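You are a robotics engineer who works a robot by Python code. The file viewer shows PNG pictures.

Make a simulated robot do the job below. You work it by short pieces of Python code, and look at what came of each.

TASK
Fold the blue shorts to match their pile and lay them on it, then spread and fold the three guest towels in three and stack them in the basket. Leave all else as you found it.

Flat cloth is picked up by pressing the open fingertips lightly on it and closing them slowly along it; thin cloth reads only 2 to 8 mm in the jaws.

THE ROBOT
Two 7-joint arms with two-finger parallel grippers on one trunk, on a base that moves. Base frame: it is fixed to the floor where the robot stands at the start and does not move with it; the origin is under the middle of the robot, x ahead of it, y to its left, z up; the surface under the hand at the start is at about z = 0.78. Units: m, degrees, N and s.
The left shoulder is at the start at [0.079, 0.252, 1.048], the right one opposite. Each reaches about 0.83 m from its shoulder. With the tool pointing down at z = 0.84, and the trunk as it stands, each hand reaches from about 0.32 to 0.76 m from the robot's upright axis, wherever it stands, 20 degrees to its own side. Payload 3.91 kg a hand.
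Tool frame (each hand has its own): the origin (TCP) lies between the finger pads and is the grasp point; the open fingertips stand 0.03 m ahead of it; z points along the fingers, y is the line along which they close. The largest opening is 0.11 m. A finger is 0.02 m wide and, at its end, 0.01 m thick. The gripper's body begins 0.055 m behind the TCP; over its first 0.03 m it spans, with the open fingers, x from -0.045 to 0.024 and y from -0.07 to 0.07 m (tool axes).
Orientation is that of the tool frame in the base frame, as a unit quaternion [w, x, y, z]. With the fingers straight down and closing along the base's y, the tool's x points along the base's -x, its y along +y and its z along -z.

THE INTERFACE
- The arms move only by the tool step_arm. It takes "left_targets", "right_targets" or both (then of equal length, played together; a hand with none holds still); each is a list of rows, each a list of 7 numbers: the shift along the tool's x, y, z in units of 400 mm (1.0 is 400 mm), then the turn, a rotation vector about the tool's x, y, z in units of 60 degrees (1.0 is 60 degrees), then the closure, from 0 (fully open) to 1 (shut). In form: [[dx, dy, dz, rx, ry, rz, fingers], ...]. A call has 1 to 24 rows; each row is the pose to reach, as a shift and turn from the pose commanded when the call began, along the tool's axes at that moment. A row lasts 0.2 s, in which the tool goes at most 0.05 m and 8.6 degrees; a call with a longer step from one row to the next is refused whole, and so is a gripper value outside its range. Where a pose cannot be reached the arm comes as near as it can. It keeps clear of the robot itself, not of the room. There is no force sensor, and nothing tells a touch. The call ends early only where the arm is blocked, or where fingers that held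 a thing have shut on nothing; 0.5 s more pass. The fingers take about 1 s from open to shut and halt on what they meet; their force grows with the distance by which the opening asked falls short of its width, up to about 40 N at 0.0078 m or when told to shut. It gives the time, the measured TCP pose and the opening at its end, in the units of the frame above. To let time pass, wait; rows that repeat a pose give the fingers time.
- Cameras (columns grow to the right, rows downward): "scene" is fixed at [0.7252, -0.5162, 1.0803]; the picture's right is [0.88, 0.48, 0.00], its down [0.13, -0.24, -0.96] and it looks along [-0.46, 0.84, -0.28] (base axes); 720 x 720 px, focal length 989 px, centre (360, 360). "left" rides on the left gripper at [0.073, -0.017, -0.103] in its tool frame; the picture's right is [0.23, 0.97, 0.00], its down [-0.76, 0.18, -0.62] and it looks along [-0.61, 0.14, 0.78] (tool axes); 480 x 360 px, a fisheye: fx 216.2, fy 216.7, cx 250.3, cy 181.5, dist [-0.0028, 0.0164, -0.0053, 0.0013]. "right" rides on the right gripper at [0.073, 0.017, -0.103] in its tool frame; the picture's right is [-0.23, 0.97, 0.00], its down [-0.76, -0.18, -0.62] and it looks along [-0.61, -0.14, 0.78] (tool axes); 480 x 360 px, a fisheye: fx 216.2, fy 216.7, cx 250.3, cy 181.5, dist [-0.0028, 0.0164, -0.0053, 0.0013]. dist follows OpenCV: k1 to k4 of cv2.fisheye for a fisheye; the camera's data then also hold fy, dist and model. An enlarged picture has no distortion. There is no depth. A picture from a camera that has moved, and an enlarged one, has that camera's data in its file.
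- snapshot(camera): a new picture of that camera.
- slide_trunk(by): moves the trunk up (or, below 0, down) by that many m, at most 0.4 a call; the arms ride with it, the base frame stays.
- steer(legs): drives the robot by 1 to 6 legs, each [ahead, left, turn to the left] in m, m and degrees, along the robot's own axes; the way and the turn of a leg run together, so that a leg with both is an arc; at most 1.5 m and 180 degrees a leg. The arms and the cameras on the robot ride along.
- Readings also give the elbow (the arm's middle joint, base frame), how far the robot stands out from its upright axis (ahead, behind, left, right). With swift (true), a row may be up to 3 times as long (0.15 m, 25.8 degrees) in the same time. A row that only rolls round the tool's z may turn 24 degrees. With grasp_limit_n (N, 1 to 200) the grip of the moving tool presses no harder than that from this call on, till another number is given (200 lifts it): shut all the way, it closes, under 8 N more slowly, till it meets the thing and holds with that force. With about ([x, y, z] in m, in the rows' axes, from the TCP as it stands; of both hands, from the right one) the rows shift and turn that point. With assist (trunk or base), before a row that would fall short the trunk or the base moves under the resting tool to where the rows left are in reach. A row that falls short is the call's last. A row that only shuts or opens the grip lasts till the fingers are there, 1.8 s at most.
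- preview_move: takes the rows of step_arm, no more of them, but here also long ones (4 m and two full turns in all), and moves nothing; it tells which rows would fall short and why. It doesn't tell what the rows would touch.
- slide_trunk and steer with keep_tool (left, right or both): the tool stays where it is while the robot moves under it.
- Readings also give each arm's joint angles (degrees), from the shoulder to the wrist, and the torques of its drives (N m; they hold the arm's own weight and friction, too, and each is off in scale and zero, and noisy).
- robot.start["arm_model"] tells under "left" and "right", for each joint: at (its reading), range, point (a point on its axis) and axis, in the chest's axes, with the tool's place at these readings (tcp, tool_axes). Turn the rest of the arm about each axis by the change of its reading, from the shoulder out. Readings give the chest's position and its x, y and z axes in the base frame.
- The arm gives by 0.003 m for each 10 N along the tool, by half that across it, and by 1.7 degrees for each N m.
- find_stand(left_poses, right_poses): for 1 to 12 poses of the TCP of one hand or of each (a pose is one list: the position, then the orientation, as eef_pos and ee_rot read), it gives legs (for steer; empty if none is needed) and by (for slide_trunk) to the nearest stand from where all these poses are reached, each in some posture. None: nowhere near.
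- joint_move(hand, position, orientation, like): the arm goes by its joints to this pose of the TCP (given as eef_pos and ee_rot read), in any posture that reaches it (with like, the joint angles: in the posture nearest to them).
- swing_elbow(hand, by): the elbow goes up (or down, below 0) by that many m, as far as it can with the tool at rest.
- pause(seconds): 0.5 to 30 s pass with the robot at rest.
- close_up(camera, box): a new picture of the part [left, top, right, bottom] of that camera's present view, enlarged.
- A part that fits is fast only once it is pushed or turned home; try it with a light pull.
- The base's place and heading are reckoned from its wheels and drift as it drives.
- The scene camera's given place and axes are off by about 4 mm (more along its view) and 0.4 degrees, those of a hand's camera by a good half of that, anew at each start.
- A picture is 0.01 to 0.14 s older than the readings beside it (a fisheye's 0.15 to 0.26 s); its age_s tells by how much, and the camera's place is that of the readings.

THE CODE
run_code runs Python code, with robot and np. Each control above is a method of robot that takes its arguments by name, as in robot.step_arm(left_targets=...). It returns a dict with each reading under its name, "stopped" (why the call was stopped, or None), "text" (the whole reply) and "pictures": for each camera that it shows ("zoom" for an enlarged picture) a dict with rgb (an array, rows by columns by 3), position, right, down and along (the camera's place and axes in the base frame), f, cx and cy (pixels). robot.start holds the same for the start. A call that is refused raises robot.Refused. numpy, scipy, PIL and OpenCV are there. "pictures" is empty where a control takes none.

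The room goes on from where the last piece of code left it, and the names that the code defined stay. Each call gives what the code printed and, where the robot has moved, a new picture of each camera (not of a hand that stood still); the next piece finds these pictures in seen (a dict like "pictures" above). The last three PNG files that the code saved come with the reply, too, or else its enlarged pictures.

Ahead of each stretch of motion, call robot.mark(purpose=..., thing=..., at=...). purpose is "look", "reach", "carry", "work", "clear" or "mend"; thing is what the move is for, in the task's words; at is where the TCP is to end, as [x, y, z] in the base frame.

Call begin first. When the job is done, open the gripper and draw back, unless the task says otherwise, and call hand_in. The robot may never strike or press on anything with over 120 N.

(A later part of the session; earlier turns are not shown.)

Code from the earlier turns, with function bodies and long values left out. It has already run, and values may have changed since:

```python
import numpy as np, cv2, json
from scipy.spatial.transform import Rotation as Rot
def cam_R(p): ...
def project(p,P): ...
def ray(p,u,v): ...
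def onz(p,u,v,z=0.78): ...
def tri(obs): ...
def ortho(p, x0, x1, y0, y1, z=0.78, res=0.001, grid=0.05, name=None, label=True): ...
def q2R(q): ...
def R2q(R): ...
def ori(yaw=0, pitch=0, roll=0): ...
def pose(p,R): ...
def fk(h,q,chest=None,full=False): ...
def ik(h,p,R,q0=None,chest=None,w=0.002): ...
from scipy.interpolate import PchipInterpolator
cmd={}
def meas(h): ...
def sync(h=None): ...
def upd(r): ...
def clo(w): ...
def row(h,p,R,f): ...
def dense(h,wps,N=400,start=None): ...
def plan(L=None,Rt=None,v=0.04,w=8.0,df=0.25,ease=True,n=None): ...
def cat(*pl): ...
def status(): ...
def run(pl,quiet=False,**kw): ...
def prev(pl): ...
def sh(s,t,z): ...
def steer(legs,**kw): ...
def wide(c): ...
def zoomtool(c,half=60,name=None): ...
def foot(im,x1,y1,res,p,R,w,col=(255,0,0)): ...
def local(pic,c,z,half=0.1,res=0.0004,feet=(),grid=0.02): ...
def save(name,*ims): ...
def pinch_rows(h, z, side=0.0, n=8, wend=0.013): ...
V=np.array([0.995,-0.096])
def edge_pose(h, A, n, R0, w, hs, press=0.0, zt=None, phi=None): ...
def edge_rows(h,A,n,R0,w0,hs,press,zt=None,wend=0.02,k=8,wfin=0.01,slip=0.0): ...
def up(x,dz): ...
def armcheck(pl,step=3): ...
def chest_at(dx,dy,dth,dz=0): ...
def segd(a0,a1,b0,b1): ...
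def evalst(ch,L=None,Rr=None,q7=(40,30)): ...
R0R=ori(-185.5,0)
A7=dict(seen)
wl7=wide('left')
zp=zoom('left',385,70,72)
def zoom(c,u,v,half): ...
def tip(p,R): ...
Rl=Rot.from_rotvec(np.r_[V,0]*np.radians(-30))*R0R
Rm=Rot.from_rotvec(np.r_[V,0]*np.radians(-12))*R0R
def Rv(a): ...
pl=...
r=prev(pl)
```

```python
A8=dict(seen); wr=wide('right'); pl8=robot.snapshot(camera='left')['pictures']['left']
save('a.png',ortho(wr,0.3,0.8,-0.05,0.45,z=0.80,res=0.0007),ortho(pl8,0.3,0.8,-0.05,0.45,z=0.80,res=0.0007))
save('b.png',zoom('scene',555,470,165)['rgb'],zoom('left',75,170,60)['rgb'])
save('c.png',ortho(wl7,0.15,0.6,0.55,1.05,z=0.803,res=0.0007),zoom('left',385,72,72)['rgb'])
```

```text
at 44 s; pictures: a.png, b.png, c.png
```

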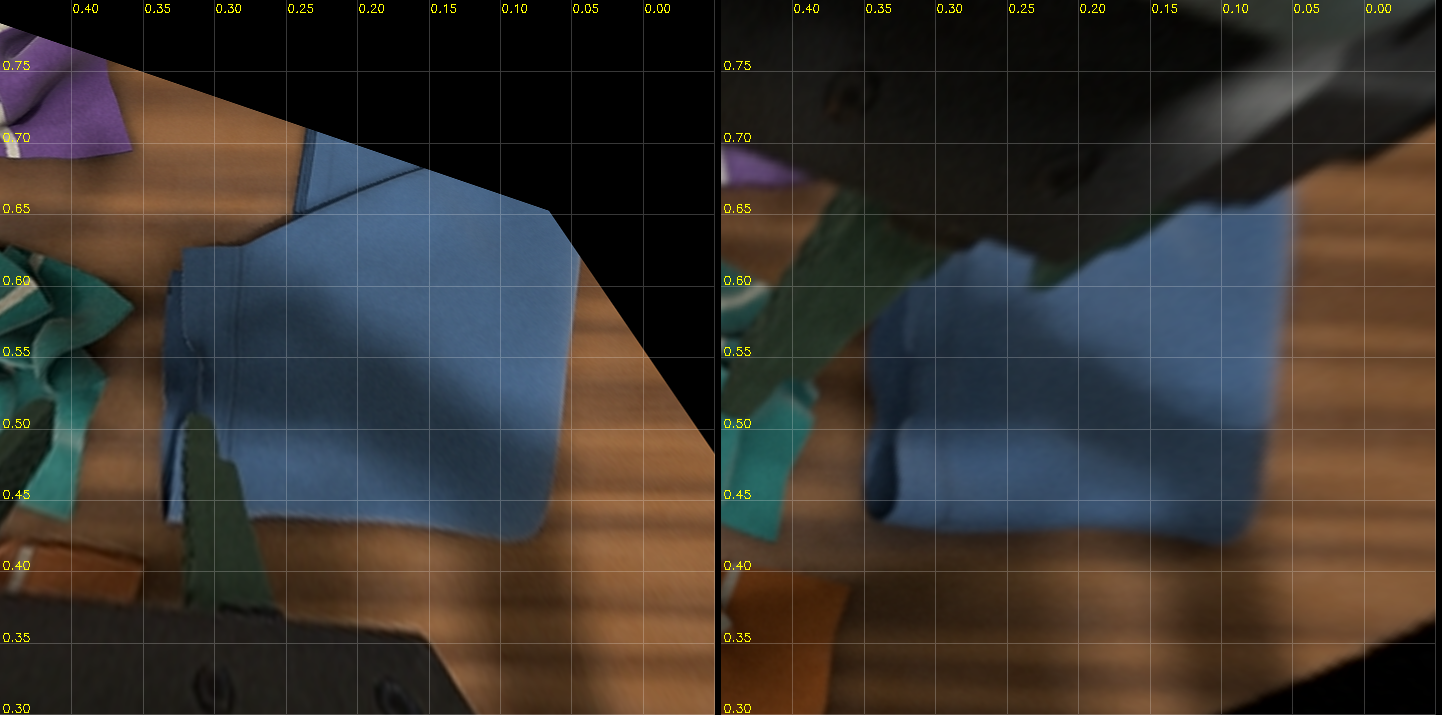

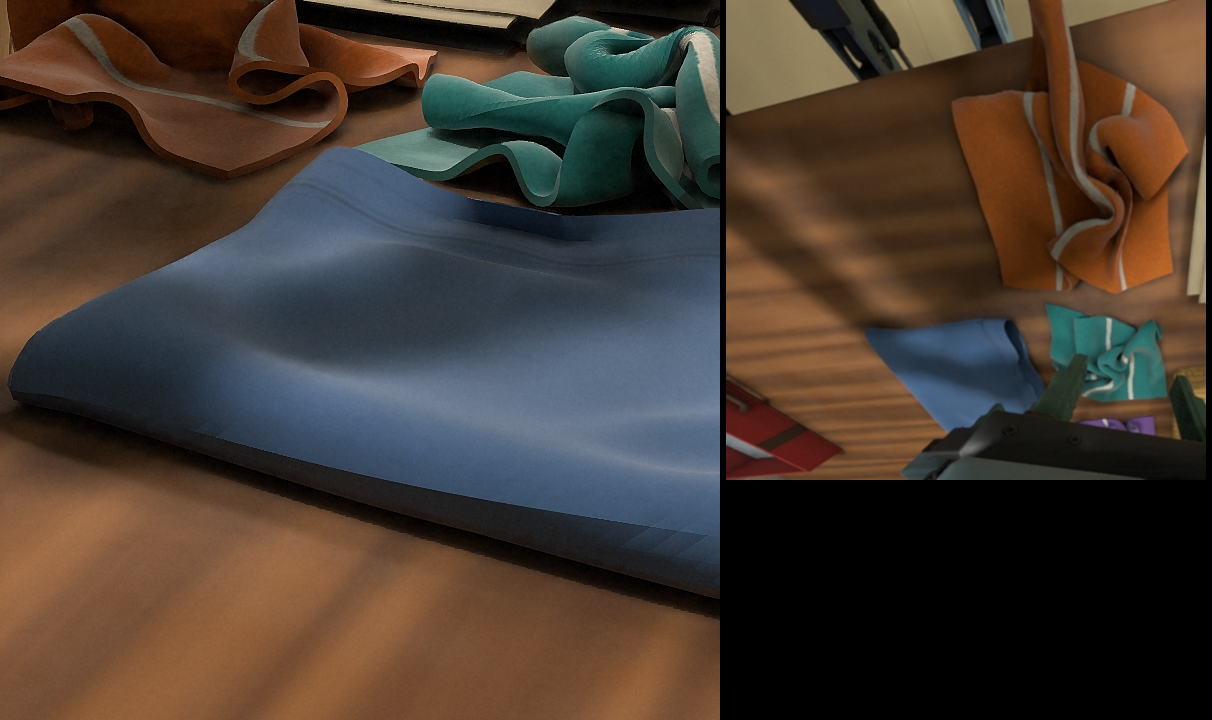

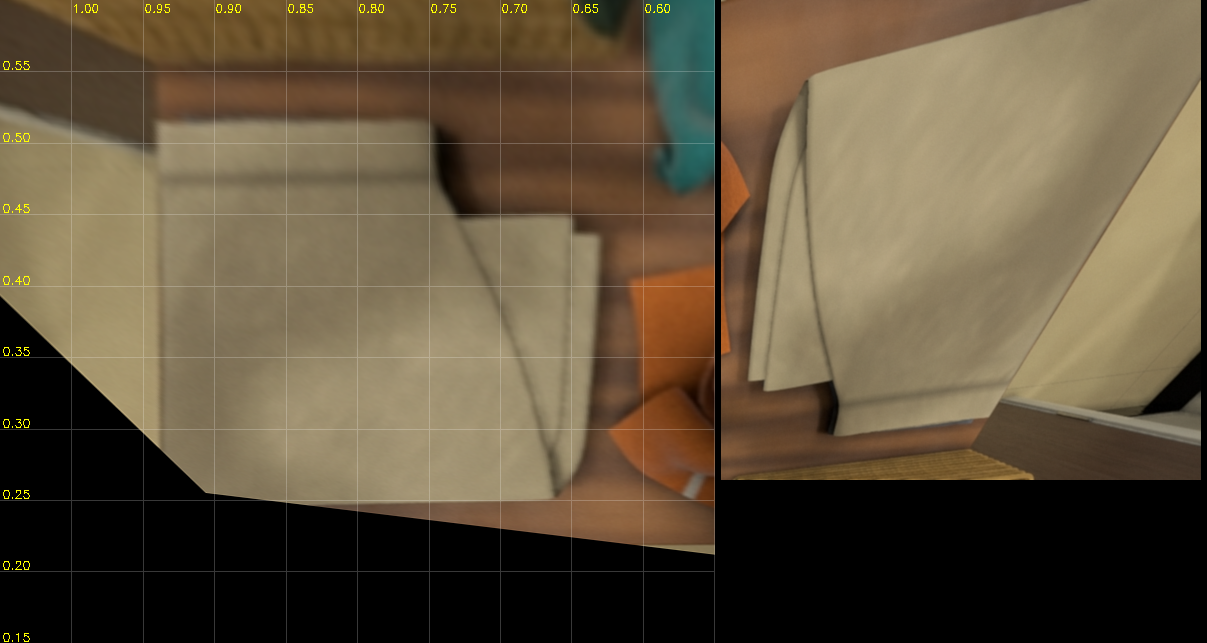

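```python
print(tri([(A8['scene'],393,483),(A8['right'],441,140)]))
F0=np.array([0.425,0.074]); F1=np.array([0.62,0.045]); Vf=(F1-F0)/np.linalg.norm(F1-F0); Uf=np.array([-Vf[1],Vf[0]]); yawf=np.degrees(np.arctan2(Vf[1],Vf[0])); print(yawf)
for z in (0.795,):
    print([np.round(onz(A8['scene'],u,v,z),3) for u,v in ((393,485),(500,520),(600,545),(719,575))])
AL=F0+Vf*0.047+Uf*0.042; AR=F0+Vf*0.228+Uf*0.042
R0L=ori(yawf,8); R0R=ori(yawf,-6)
fL=edge_pose('left',AL,Uf,R0L,0.016,0.012,phi=25); fR=edge_pose('right',AR,Uf,R0R,0.016,0.012,phi=25)
for d in [(0,0,0),(0,-0.1,0),(0,-0.15,0),(0,-0.05,-10),(0,0,-15),(0.02,-0.13,0)]:
    print(d,evalst(chest_at(*d),fL,fR,(80,-120)))
Rp=lambda a,pt: Rot.from_euler('y',-a,degrees=True)*ori(-90,pt)
for d in [(-0.12,0.5,0),(-0.17,0.5,0),(-0.17,0.42,0),(-0.12,0.4,15)]:
    print(d,evalst(chest_at(*d),(np.array([0.275,0.893,0.85]),Rp(25,8)),(np.array([0.275,0.712,0.85]),Rp(25,-6)),(0,0)))
    print('   ',evalst(chest_at(*d),(np.array([0.52,0.893,1.09]),Rp(15,8)),(np.array([0.52,0.712,1.09]),Rp(15,-6)),(0,0)))
```

```text
(array([0.42586459, 0.07300055, 0.79734932]), array([0.0019, 0.0019]))
-8.458912400170556
[array([0.428, 0.072, 0.795]), array([0.516, 0.055, 0.795]), array([0.585, 0.051, 0.795]), array([0.657, 0.047, 0.795])]
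(0, 0, 0)  l [ 113  -21  -90   67   67 -108   75] e19 elb[0.39 0.36 1.  ] r [ 111   32  -78   64  -78   80 -144] e0 elb[ 0.39 -0.15  0.99] gap 0.165
(0, -0.1, 0)  l [ 127  -10 -105   83   85  -99   83] e0 elb[0.41 0.31 1.06] r [ 111   21  -79   62  -81   77 -135] e0 elb[ 0.41 -0.19  0.99] gap 0.160
(0, -0.15, 0)  l [ 128   -2 -106   93   84  -98   84] e0 elb[0.42 0.31 1.07] r [ 112   15  -79   58  -82   76 -133] e0 elb[ 0.42 -0.21  0.99] gap 0.168
(0, -0.05, -10)  l [ 126   -6 -105   83   87 -100   89] e0 elb[0.45 0.31 1.06] r [ 113    6  -78   42  -80   81 -150] e0 elb[ 0.37 -0.12  1.  ] gap 0.112
(0, 0, -15)  l [ 126   -8 -104   77   88 -101   89] e0 elb[0.45 0.32 1.06] r [ 115   -5  -78   21  -79   86 -165] e0 elb[ 0.36 -0.04  1.01] gap 0.057
(0.02, -0.13, 0)  l [ 128   -5 -105   93   85  -99   88] e0 elb[0.44 0.31 1.07] r [ 111   21  -80   68  -83   75 -129] e0 elb[ 0.43 -0.22  0.99] gap 0.178
(-0.12, 0.5, 0)  l [ 140   42 -113  142   65  -70   13] e16 elb[0.23 1.2  1.12] r [ 119   22  -93  136 -121   94   22] e0 elb[0.29 0.4  1.02] gap 0.192
     l [143  26 -82  72  97 -95 -42] e0 elb[0.27 1.12 1.16] r [142  10 -80  62 -88  96 -37] e0 elb[0.29 0.47 1.16] gap 0.198
(-0.17, 0.5, 0)  l [124  47 -97 138  60 -78   3] e0 elb[0.17 1.23 1.05] r [ 120   25  -92  128 -120   89   13] e0 elb[0.24 0.39 1.03] gap 0.198
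     l [142  18 -84  54  96 -94 -53] e0 elb[0.23 1.08 1.16] r [142   1 -82  40 -88  95 -50] e0 elb[0.24 0.52 1.16] gap 0.198
(-0.17, 0.42, 0)  l [124  64 -98 140  62 -72 -11] e0 elb[0.09 1.21 1.05] r [ 121   10  -93  117 -119   89   17] e0 elb[0.26 0.39 1.04] gap 0.198
     l [142  27 -84  57  96 -95 -59] e0 elb[0.21 1.04 1.16] r [145 -20 -84  11 -88  92 -59] e5 elb[0.2  0.56 1.16] gap 0.201
(-0.12, 0.4, 15)  l [124  50 -97 137  63 -70 -15] e0 elb[0.07 1.2  1.05] r [ 119   18  -93  133 -119  100   36] e0 elb[0.37 0.44 1.03] gap 0.198
     l [142   9 -82  48  98 -94 -65] e0 elb[0.2  1.02 1.16] r [142  19 -81  71 -89  99 -23] e0 elb[0.35 0.43 1.16] gap 0.198
at 44 s; pictures: none, as the robot has not moved
```

```python
EL=np.array([0.472,0.064]); ER=np.array([0.652,0.043]); Vf=(ER-EL)/np.linalg.norm(ER-EL); Uf=np.array([-Vf[1],Vf[0]]); yawf=np.degrees(np.arctan2(Vf[1],Vf[0]))
AL=EL+Uf*0.042; AR=ER+Uf*0.042
R0L=ori(yawf,8); R0R=ori(yawf,-6)
eL=edge_pose('left',AL,Uf,R0L,0.058,0.012); eR=edge_pose('right',AR,Uf,R0R,0.058,0.012)
robot.mark(purpose='reach',thing='blue shorts',at=[float(x) for x in eL[0]])
steer([[0.0,-0.14,0]])
pl=plan([([0.455,0.30,0.99],ori(-15,3)),([0.46,0.17,0.93],ori(-10,6)),up(eL,0.05)],[([0.60,0.13,0.94],ori(-125,0)),([0.635,0.07,0.92],ori(-65,-3)),up(eR,0.05)],w=8.3)
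r=prev(pl)
if 'every row' in r['text']: run(pl)
```

```text
left [0.4522 0.402  1.0307] err mm [0. 0. 0.] deg 0.0 w 0.0705 q [149.1, 59.6, -90.9, 113.6, 111.0, -104.3, 36.3]
right [0.5479 0.2079 0.9298] err mm [0. 0. 0.] deg 0.0 w 0.0505 q [131.1, -7.5, -89.0, 62.3, -82.9, 93.6, 75.9]
t 45.5 base [0.014, 0.1061, 0.2] chest [0.0759, 0.107, 1.0606]
23 rows; every row is in reach
left [0.4694 0.0739 0.8685] err mm [0.6 1.3 0.3] deg 0.4 w 0.0585 q [136.4, 2.1, -103.1, 96.7, 93.6, -85.4, 85.3]
right [0.6562 0.0523 0.8707] err mm [0.1 1.5 0.2] deg 0.2 w 0.0564 q [120.2, 9.9, -82.4, 52.9, -85.4, 90.2, -130.7]
t 50.5 base [0.014, 0.1063, 0.2] chest [0.0758, 0.1089, 1.0613]
at 51 s; pictures: scene, right, left
```

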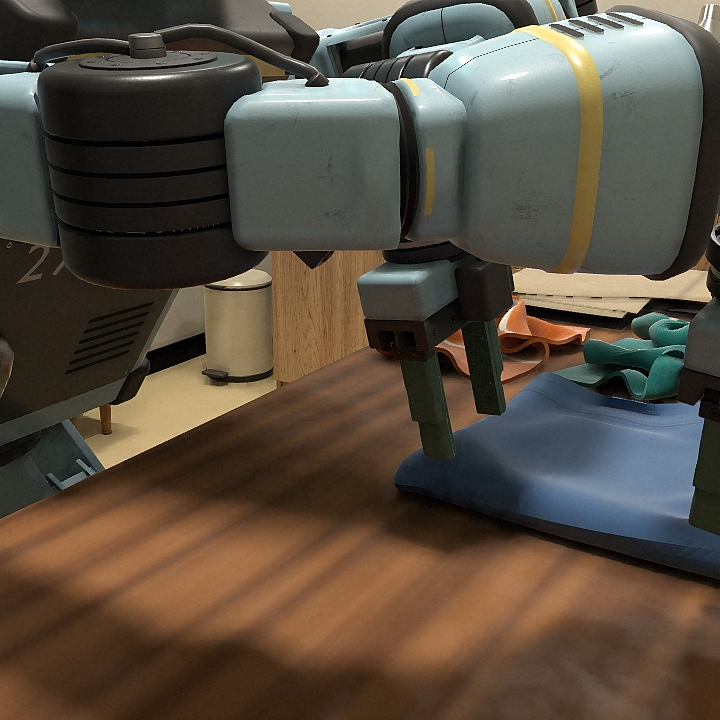

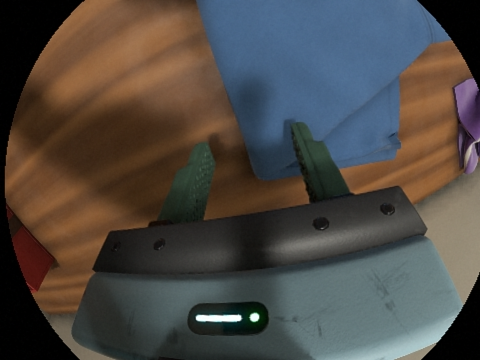

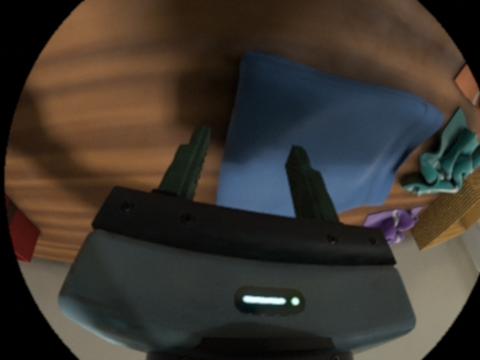

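```python
A9=dict(seen)
save('a.png',local(A9['left'],AL,0.795,half=0.12,feet=[(eL[0],eL[1],0.058)]),local(A9['right'],AR,0.795,half=0.12,feet=[(eR[0],eR[1],0.058)]))
```

```text
at 51 s; pictures: a.png
```

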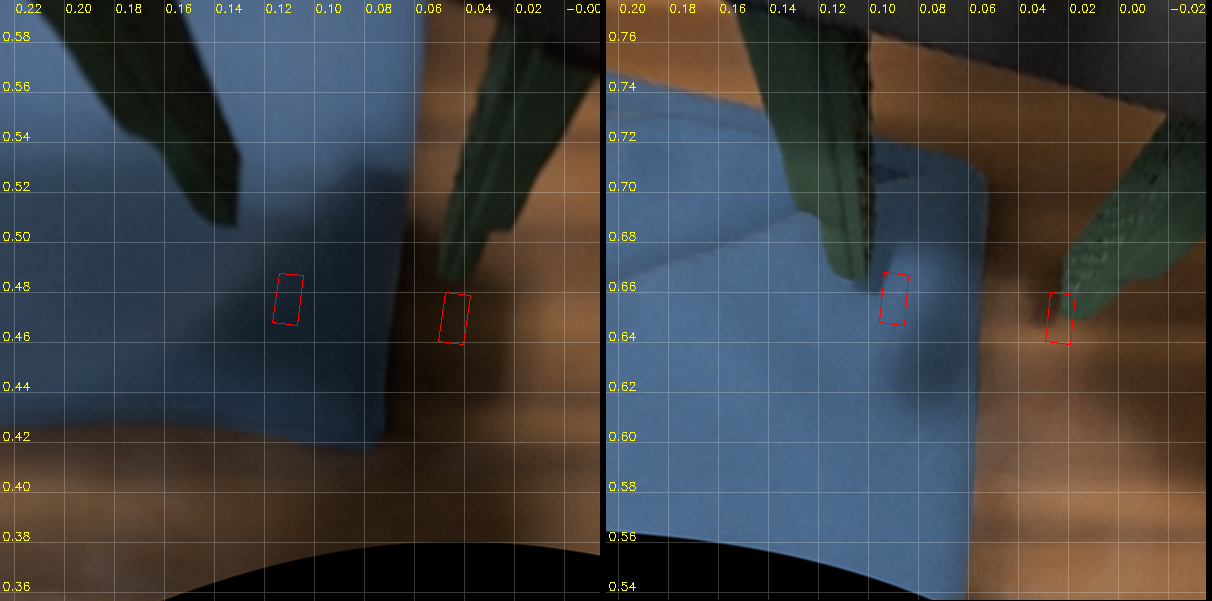

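```python
EL=np.array([0.470,0.067]); ER=np.array([0.652,0.054]); Vf=(ER-EL)/np.linalg.norm(ER-EL); Uf=np.array([-Vf[1],Vf[0]]); yawf=np.degrees(np.arctan2(Vf[1],Vf[0]))
AL=EL+Uf*0.042; AR=ER+Uf*0.042
R0L=ori(yawf,6); R0R=ori(yawf,-4)
eL=edge_pose('left',AL,Uf,R0L,0.058,0.011); eR=edge_pose('right',AR,Uf,R0R,0.058,0.011)
robot.mark(purpose='reach',thing='blue shorts',at=[float(x) for x in eL[0]])
run(plan([up(eL,0.025),up(eL,0.0)],[up(eR,0.025),up(eR,0.0)],v=0.015))
```

```text
left [0.4675 0.0768 0.8183] err mm [0.  1.  0.8] deg 0.2 w 0.0585 q [130.9, 1.8, -106.1, 95.5, 90.2, -82.6, 87.9]
right [0.6547 0.0635 0.82  ] err mm [0.  1.1 0.2] deg 0.1 w 0.0564 q [116.3, 8.4, -84.6, 52.8, -88.7, 85.2, -132.4]
t 52.0 base [0.014, 0.1063, 0.2] chest [0.0756, 0.1089, 1.0613]
at 52 s; pictures: scene, right, left
```

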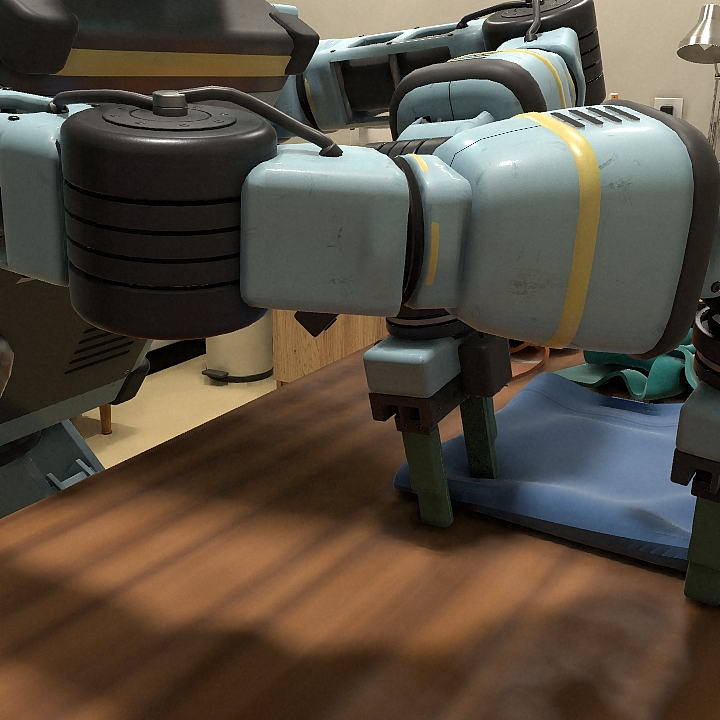

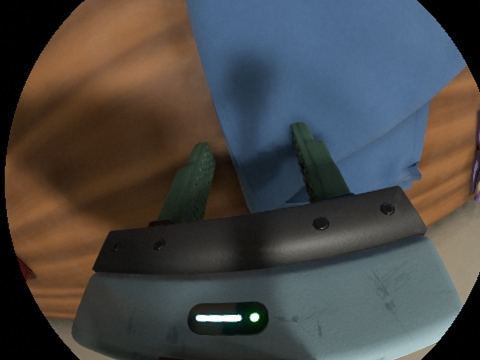

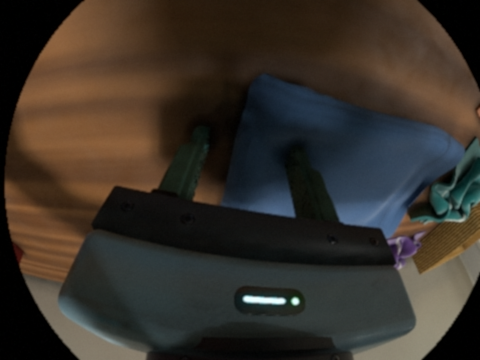

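```python
robot.mark(purpose='reach',thing='blue shorts',at=[0.47,0.09,0.815])
run({'left':edge_rows('left',AL,Uf,R0L,0.058,0.011,0.001,wend=0.022,k=7,wfin=0.016,slip=0.003),
     'right':edge_rows('right',AR,Uf,R0R,0.058,0.011,0.0028,wend=0.022,k=7,wfin=0.016,slip=0.003)},grasp_limit_n=20)
save('a.png',zoomtool('left',70)['rgb'],zoomtool('right',70)['rgb'],cv2.resize(zoom('scene',480,490,100)['rgb'],(480,480)))
```

```text
left [0.4685 0.0889 0.8177] err mm [0.1 0.5 3. ] deg 0.4 w 0.0123 q [133.0, -3.1, -109.7, 91.5, 93.1, -89.7, 87.3]
right [0.6552 0.0765 0.8187] err mm [-0.4  1.5  3.5] deg 0.2 w 0.0123 q [113.3, 11.7, -80.1, 56.2, -85.8, 79.2, -134.2]
t 54.6 base [0.014, 0.1063, 0.3] chest [0.0753, 0.1088, 1.0592]
at 55 s; pictures: scene, right, left, a.png
```

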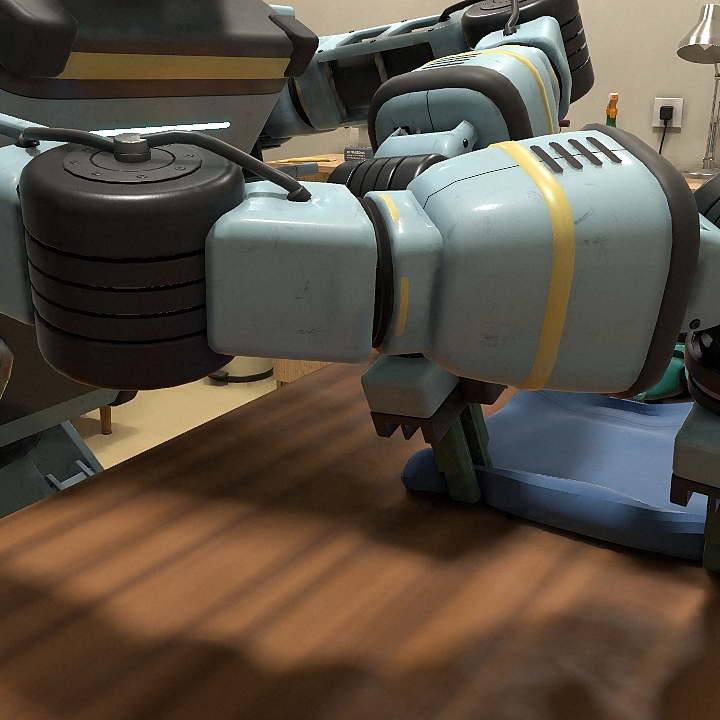

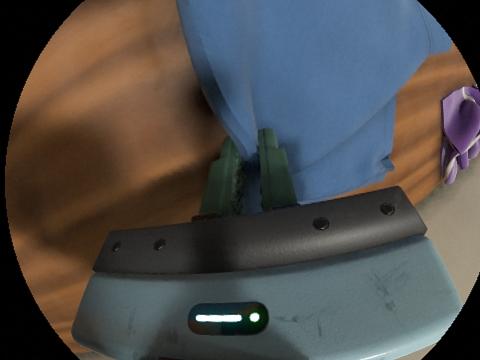

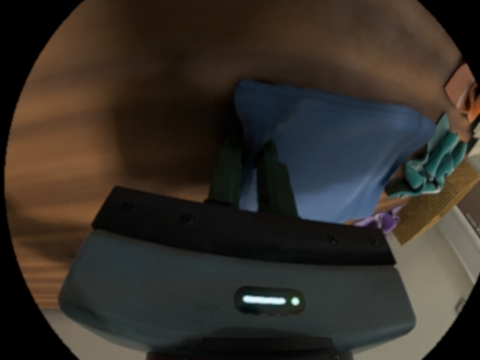

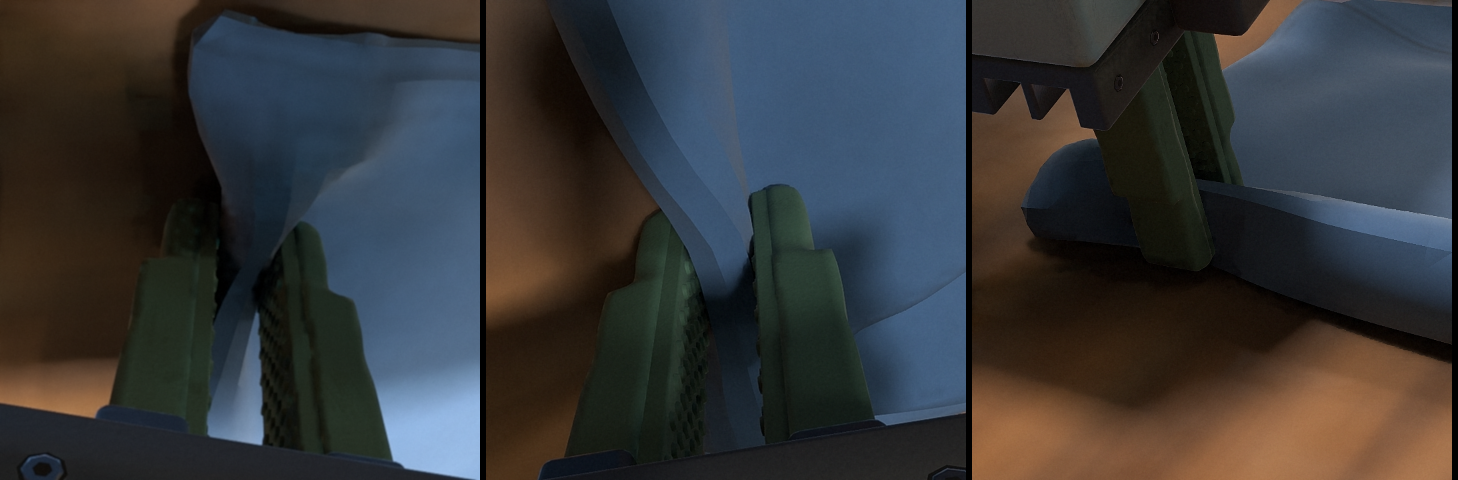

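```python
def tipof(x): return x[0]+x[1].apply([0,0,0.03])
def pair_wps(keys,half,pL,pR,sub=4,yl=0,yr=0,f=(None,None)):
    # keys: (mid xyz of the fingertips, heading of the 'ahead' direction, lean of the fingers toward it); left hand is on the left of that heading
    keys=np.array([np.r_[k[0],k[1],k[2],k[3] if len(k)>3 else half] for k in keys]); T=np.arange(len(keys))
    d=np.r_[0,np.cumsum(np.maximum(np.linalg.norm(np.diff(keys[:,:3],axis=0),axis=1)/0.04,np.abs(np.diff(keys[:,3]))/8)+1e-3)]
    K=PchipInterpolator(d,keys)(np.interp(np.linspace(0,T[-1],T[-1]*sub+1),T,d))[1:]
    L=[];Rr=[]
    for k in K:
        Rz=Rot.from_euler('z',k[3],degrees=True); lean=Rot.from_euler('y',-k[4],degrees=True)
        for out,sg,pt,yy,ff in((L,1,pL,yl,f[0]),(Rr,-1,pR,yr,f[1])):
            R=Rz*lean*ori(-90+yy,pt); out.append((tip(k[:3]+Rz.apply([0,sg*k[5],0]),R),R,ff))
    return L,Rr
tL,tR=tipof(cmd['left']),tipof(cmd['right']); M=(tL+tR)/2; half=np.linalg.norm((tL-tR)[:2])/2; hd=yawf+90; print(M,half,hd)
L,Rr=pair_wps([(M,hd,20),(M+[0,0.025,0.07],hd,16),([0.555,0.16,0.99],hd-5,10),([0.54,0.14,1.09],45,14),([0.53,0.107,1.125],0,25)],half,6,-4)
pl=plan(L,Rr,v=0.03,w=7.5)
r=prev(pl); armcheck(pl,4)
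```

```text
[0.56324339 0.09190749 0.78693024] 0.09123184750951831 85.91438322002512
20 rows; every row is in reach
0  left [ 134   -1 -109   93   94  -90   87] e0 right [ 114   11  -80   55  -86   80 -134] e0
4  left [144  12 -99 103 101 -93  82] e0 right [ 126    0  -79   44  -84   92 -130] e0
8  left [ 152   20  -90  104  109 -101   68] e0 right [ 138   -6  -77   34  -81  102 -122] e0
12  left [ 155   24  -83  101  108 -106   35] e0 right [142  12 -75  63 -79 101 -81] e0
16  left [ 154   27  -79   99  102 -104    1] e0 right [147  24 -74  87 -81 100 -42] e0
19  left [152  28 -77  98  98 -98 -19] e0 right [151  28 -76  99 -84 101 -18] e0
at 55 s; pictures: scene
```

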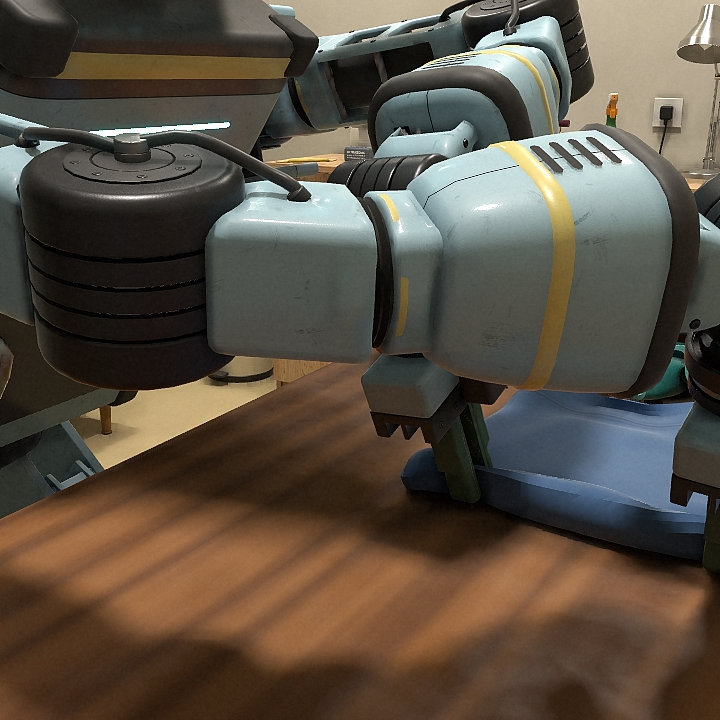

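```python
robot.mark(purpose='carry',thing='blue shorts',at=[0.27,0.89,0.85])
run(pl)
```

```text
left [0.5194 0.203  1.1526] err mm [2.  1.6 0.6] deg 0.2 w 0.0078 q [151.1, 28.3, -76.6, 98.4, 97.2, -98.4, -18.8]
right [0.5176 0.0164 1.1521] err mm [ 0.2  2.7 -0. ] deg 0.3 w 0.0106 q [151.8, 27.6, -77.3, 98.7, -83.3, 100.2, -17.5]
t 59.4 base [0.014, 0.1063, 0.2] chest [0.076, 0.1087, 1.061]
at 60 s; pictures: scene, right, left
```

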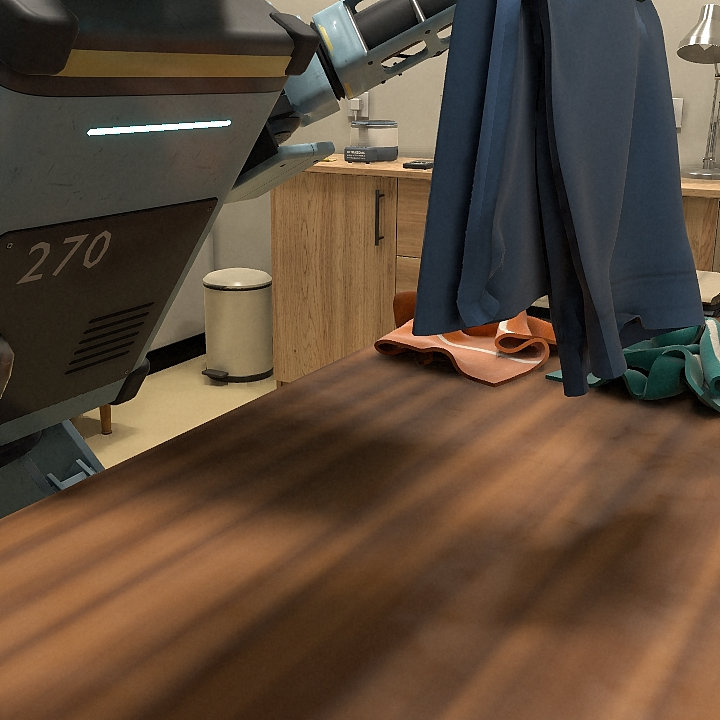

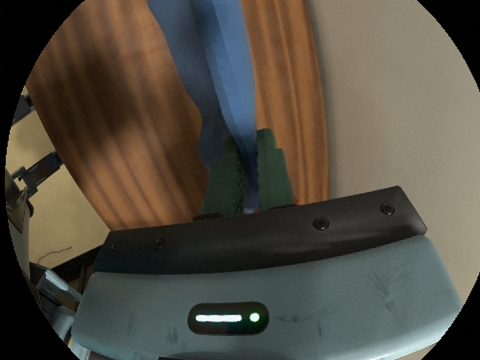

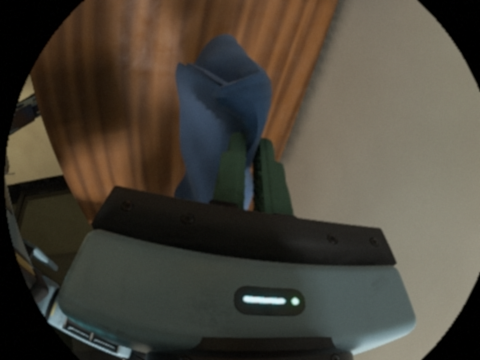

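```python
save('a.png',zoom('left',235,115,90)['rgb'],zoom('right',235,115,90)['rgb'])
save('b.png',zoom('scene',530,200,190)['rgb'])
Sx=seen['scene']
def ony(p,u,v,y):
    d=ray(p,u,v); return p['position']+d*(y-p['position'][1])/d[1]
print(ony(Sx,413,333,-0.06),ony(Sx,575,395,0.02),ony(Sx,703,322,0.24))
```

```text
[ 0.50551765 -0.06        0.94815002] [0.57145826 0.02       0.90111066] [0.60234375 0.24       0.90024901]
at 62 s; pictures: a.png, b.png
```

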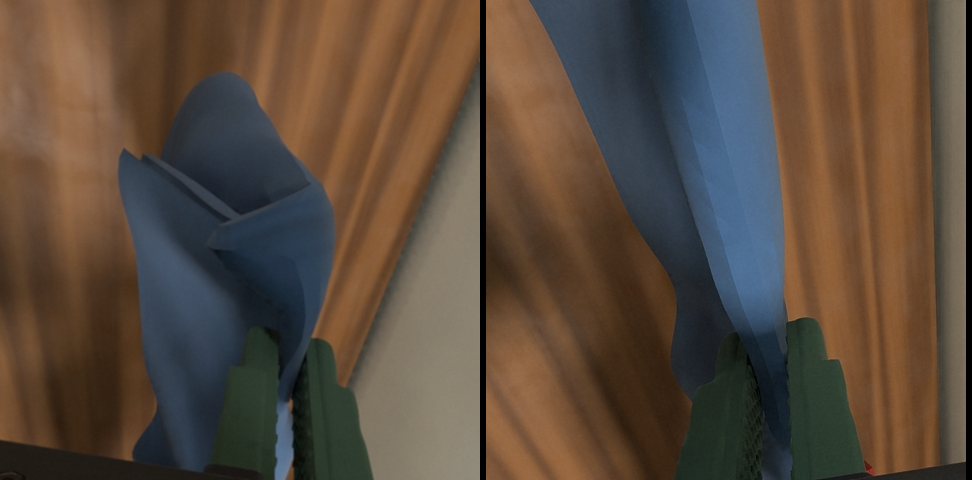

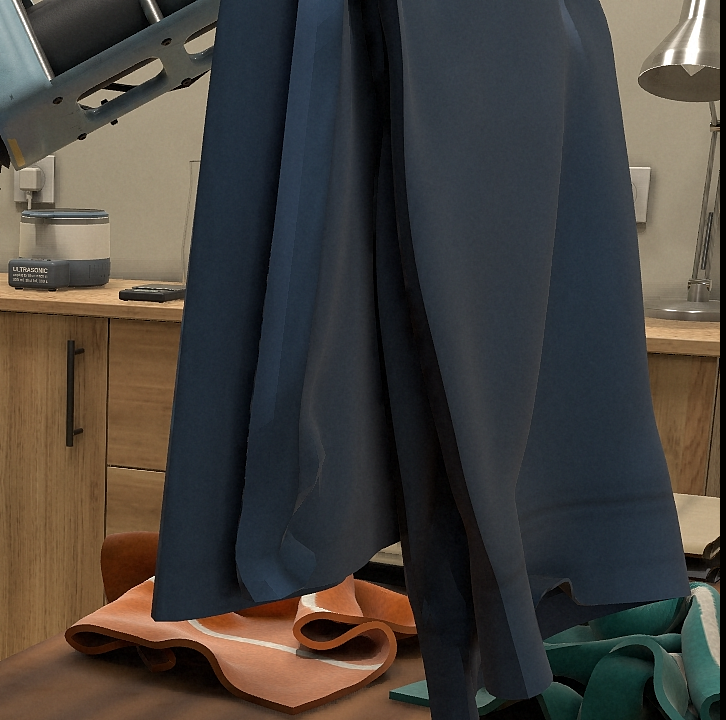

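```python
robot.mark(purpose='carry',thing='blue shorts',at=[0.27,0.89,0.85])
steer([[-0.15,0.69,0]])
```

```text
left [0.3605 0.871  1.1518] err mm [0. 0. 0.] deg 0.0 w 0.0078 q [151.0, 28.4, -76.6, 98.6, 97.2, -98.4, -18.7]
right [0.3621 0.6845 1.1525] err mm [0. 0. 0.] deg 0.0 w 0.0106 q [151.8, 27.7, -77.2, 98.7, -83.3, 100.2, -17.4]
t 68.4 base [-0.1448, 0.7712, 1.3] chest [-0.0806, 0.7695, 1.0609]
at 69 s; pictures: scene, right, left
```

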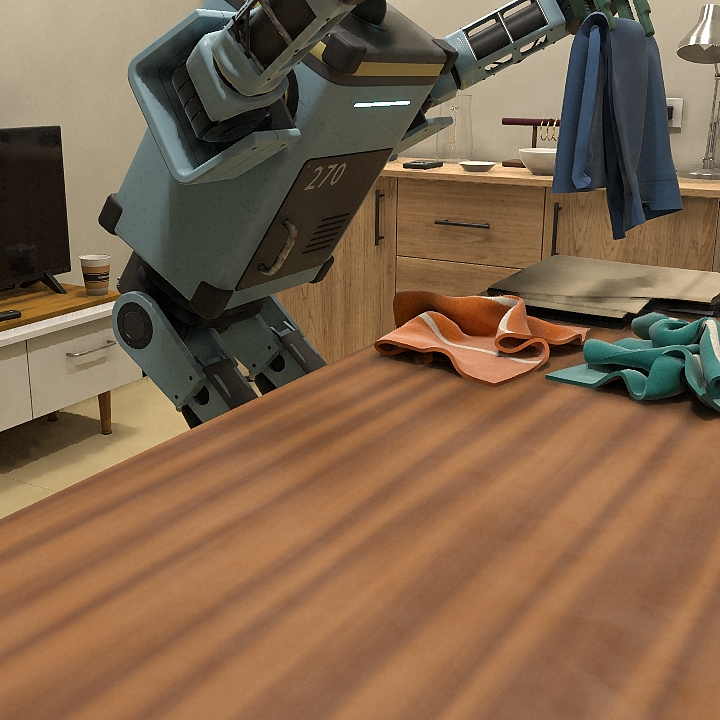

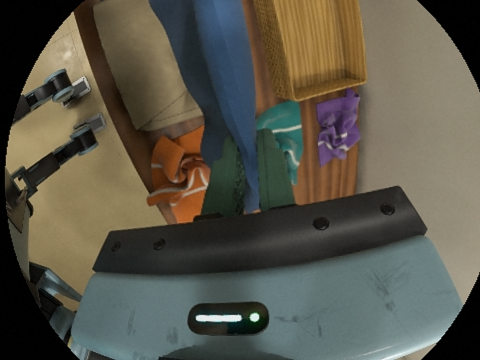

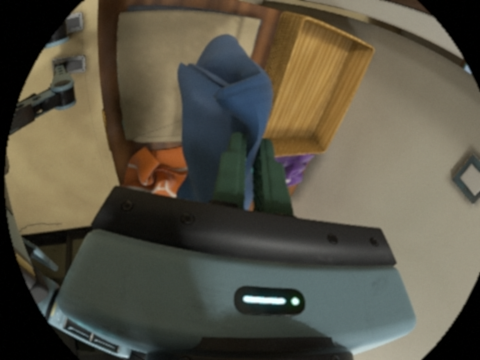

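```python
B1=dict(seen)
save('a.png',ortho(B1['left'],0.15,0.95,0.35,1.05,z=0.803,res=0.001),ortho(B1['right'],0.15,0.95,0.35,1.05,z=0.803,res=0.001))
for nm,(u,v) in {'fold left':(120,12),'waist left':(260,18),'fold right':(126,140)}.items(): print(nm,onz(B1['left'],u,v,0.803))
print(tri([(B1['left'],120,12),(B1['scene'],557,254)]))
```

```text
fold left [0.24901403 0.93454067 0.803     ]
waist left [0.51206953 0.9485992  0.803     ]
fold right [0.2527308  0.66029231 0.803     ]
(array([0.25834864, 0.93731166, 0.81494012]), array([0.008, 0.008]))
at 69 s; pictures: a.png
```

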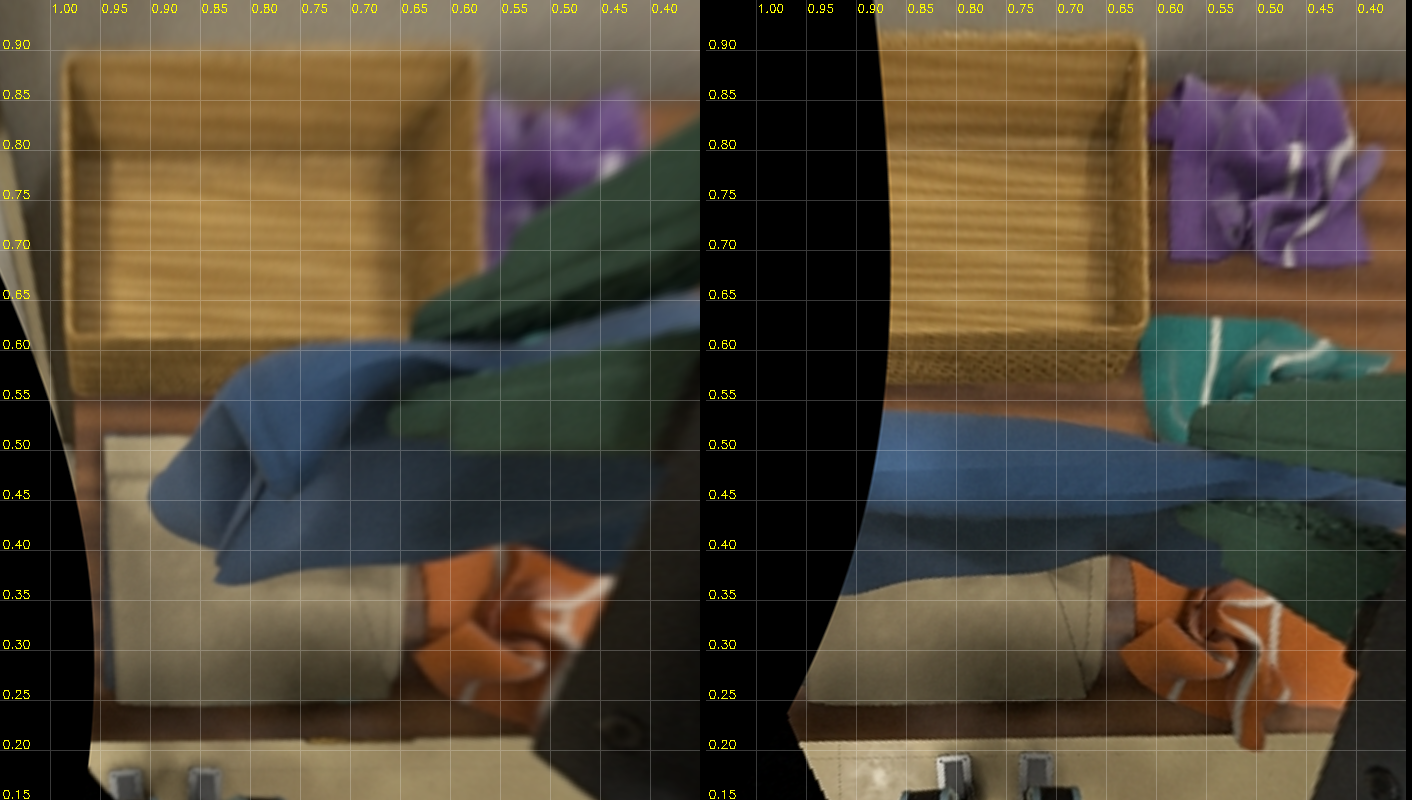

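```python
tL,tR=tipof(cmd['left']),tipof(cmd['right']); M=(tL+tR)/2; print(M,np.linalg.norm((tL-tR)[:2])/2)
zp=0.808; ym=0.804
L,Rr=pair_wps([(M,1.0,25),([0.47,ym,zp+0.285],0,40),([0.495,ym,zp+0.235],0,45),([0.47,ym,zp+0.18],0,45),([0.41,ym,zp+0.155],0,42)],half,6,-4)
pl=plan(L,Rr,v=0.025,w=6)
r=prev(pl)
sv={h:list(cmd[h]) for h in cmd}
L2,R2=pair_wps([([0.41,ym,zp+0.155],0,42),([0.34,ym,zp+0.095],0,33),([0.277,ym,zp+0.025],0,22)],half,6,-4)
print(evalst(chest_at(0,0,0),L2[-1],R2[-1],(0,0)))
if 'every row' in r['text']:
    robot.mark(purpose='carry',thing='blue shorts',at=[0.27,0.89,0.85]); run(pl)
    save('a.png',zoom('scene',620,230,100)['rgb'])
```

```text
[0.37391867 0.77738558 1.12506268] 0.09062683098528734
13 rows; every row is in reach
 l [126  42 -96 138  66 -82   7] e0 elb[0.2  1.23 1.06] r [ 121   28  -91  133 -115   92   15] e0 elb[0.25 0.39 1.04] gap 0.200
left [0.3898 0.8985 0.9852] err mm [-0.2  0.1  0. ] deg 0.3 w 0.0074 q [134.4, 40.1, -88.6, 123.6, 61.0, -80.8, -7.2]
right [0.3903 0.7117 0.9845] err mm [ 0.3  1.  -0.7] deg 0.2 w 0.0104 q [137.0, 28.9, -91.3, 119.3, -118.9, 85.8, 1.7]
t 72.5 base [-0.1448, 0.7713, 1.3] chest [-0.0807, 0.7699, 1.0616]
at 73 s; pictures: scene, right, left, a.png
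```

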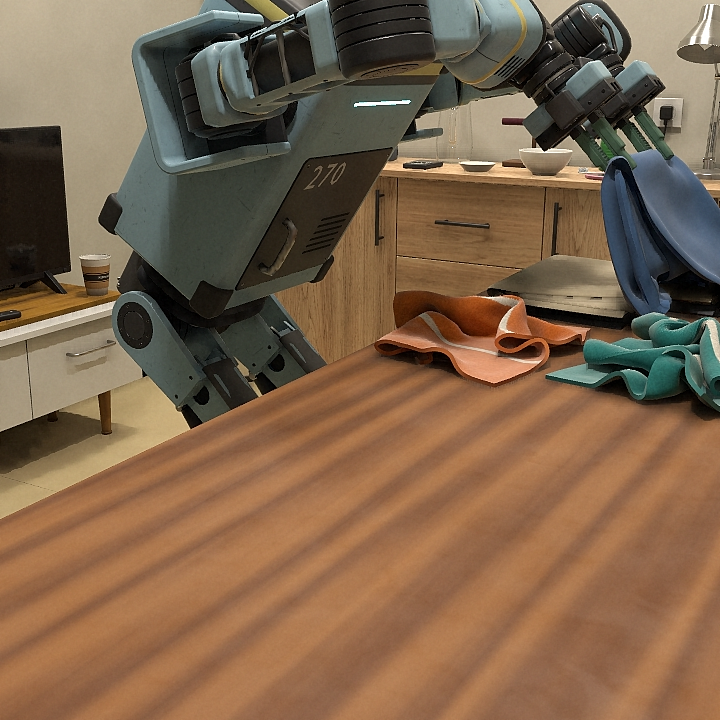

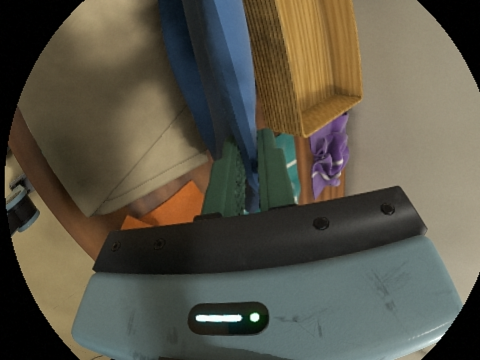

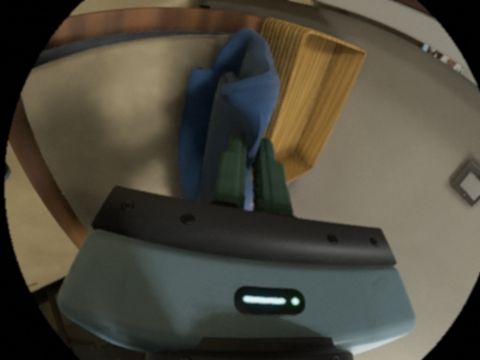

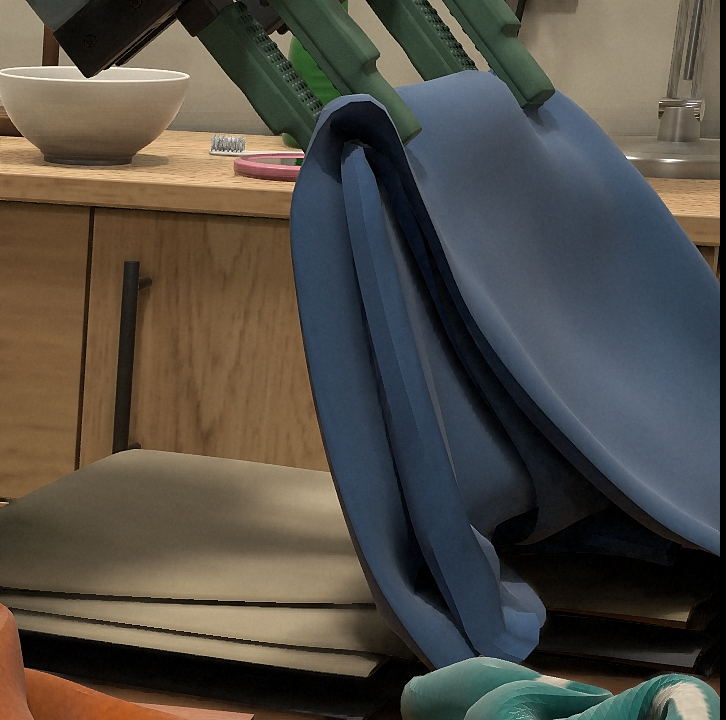

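```python
pl=plan(L2,R2,v=0.025,w=6)
r=prev(pl)
if 'every row' in r['text']:
    robot.mark(purpose='carry',thing='blue shorts',at=[float(x) for x in pl['left'][-1][0]]); run(pl)
    save('a.png',zoom('scene',600,260,120)['rgb'])
    wl=wide('left'); wr=wide('right')
    save('b.png',ortho(wl,0.15,0.65,0.55,1.05,z=0.815,res=0.0008),ortho(wr,0.15,0.65,0.55,1.05,z=0.815,res=0.0008))
```

```text
9 rows; every row is in reach
left [0.2666 0.898  0.8622] err mm [ 0.8 -0.4  1.5] deg 0.4 w 0.0074 q [123.8, 41.7, -94.0, 138.5, 64.9, -83.5, 6.4]
right [0.2656 0.7112 0.8614] err mm [-0.2  0.5  0.7] deg 0.6 w 0.0106 q [126.1, 27.9, -95.9, 133.3, -113.7, 87.3, 17.2]
t 80.6 base [-0.1448, 0.7713, 1.3] chest [-0.0806, 0.7699, 1.0614]
at 83 s; pictures: scene, right, left, a.png, b.png
```

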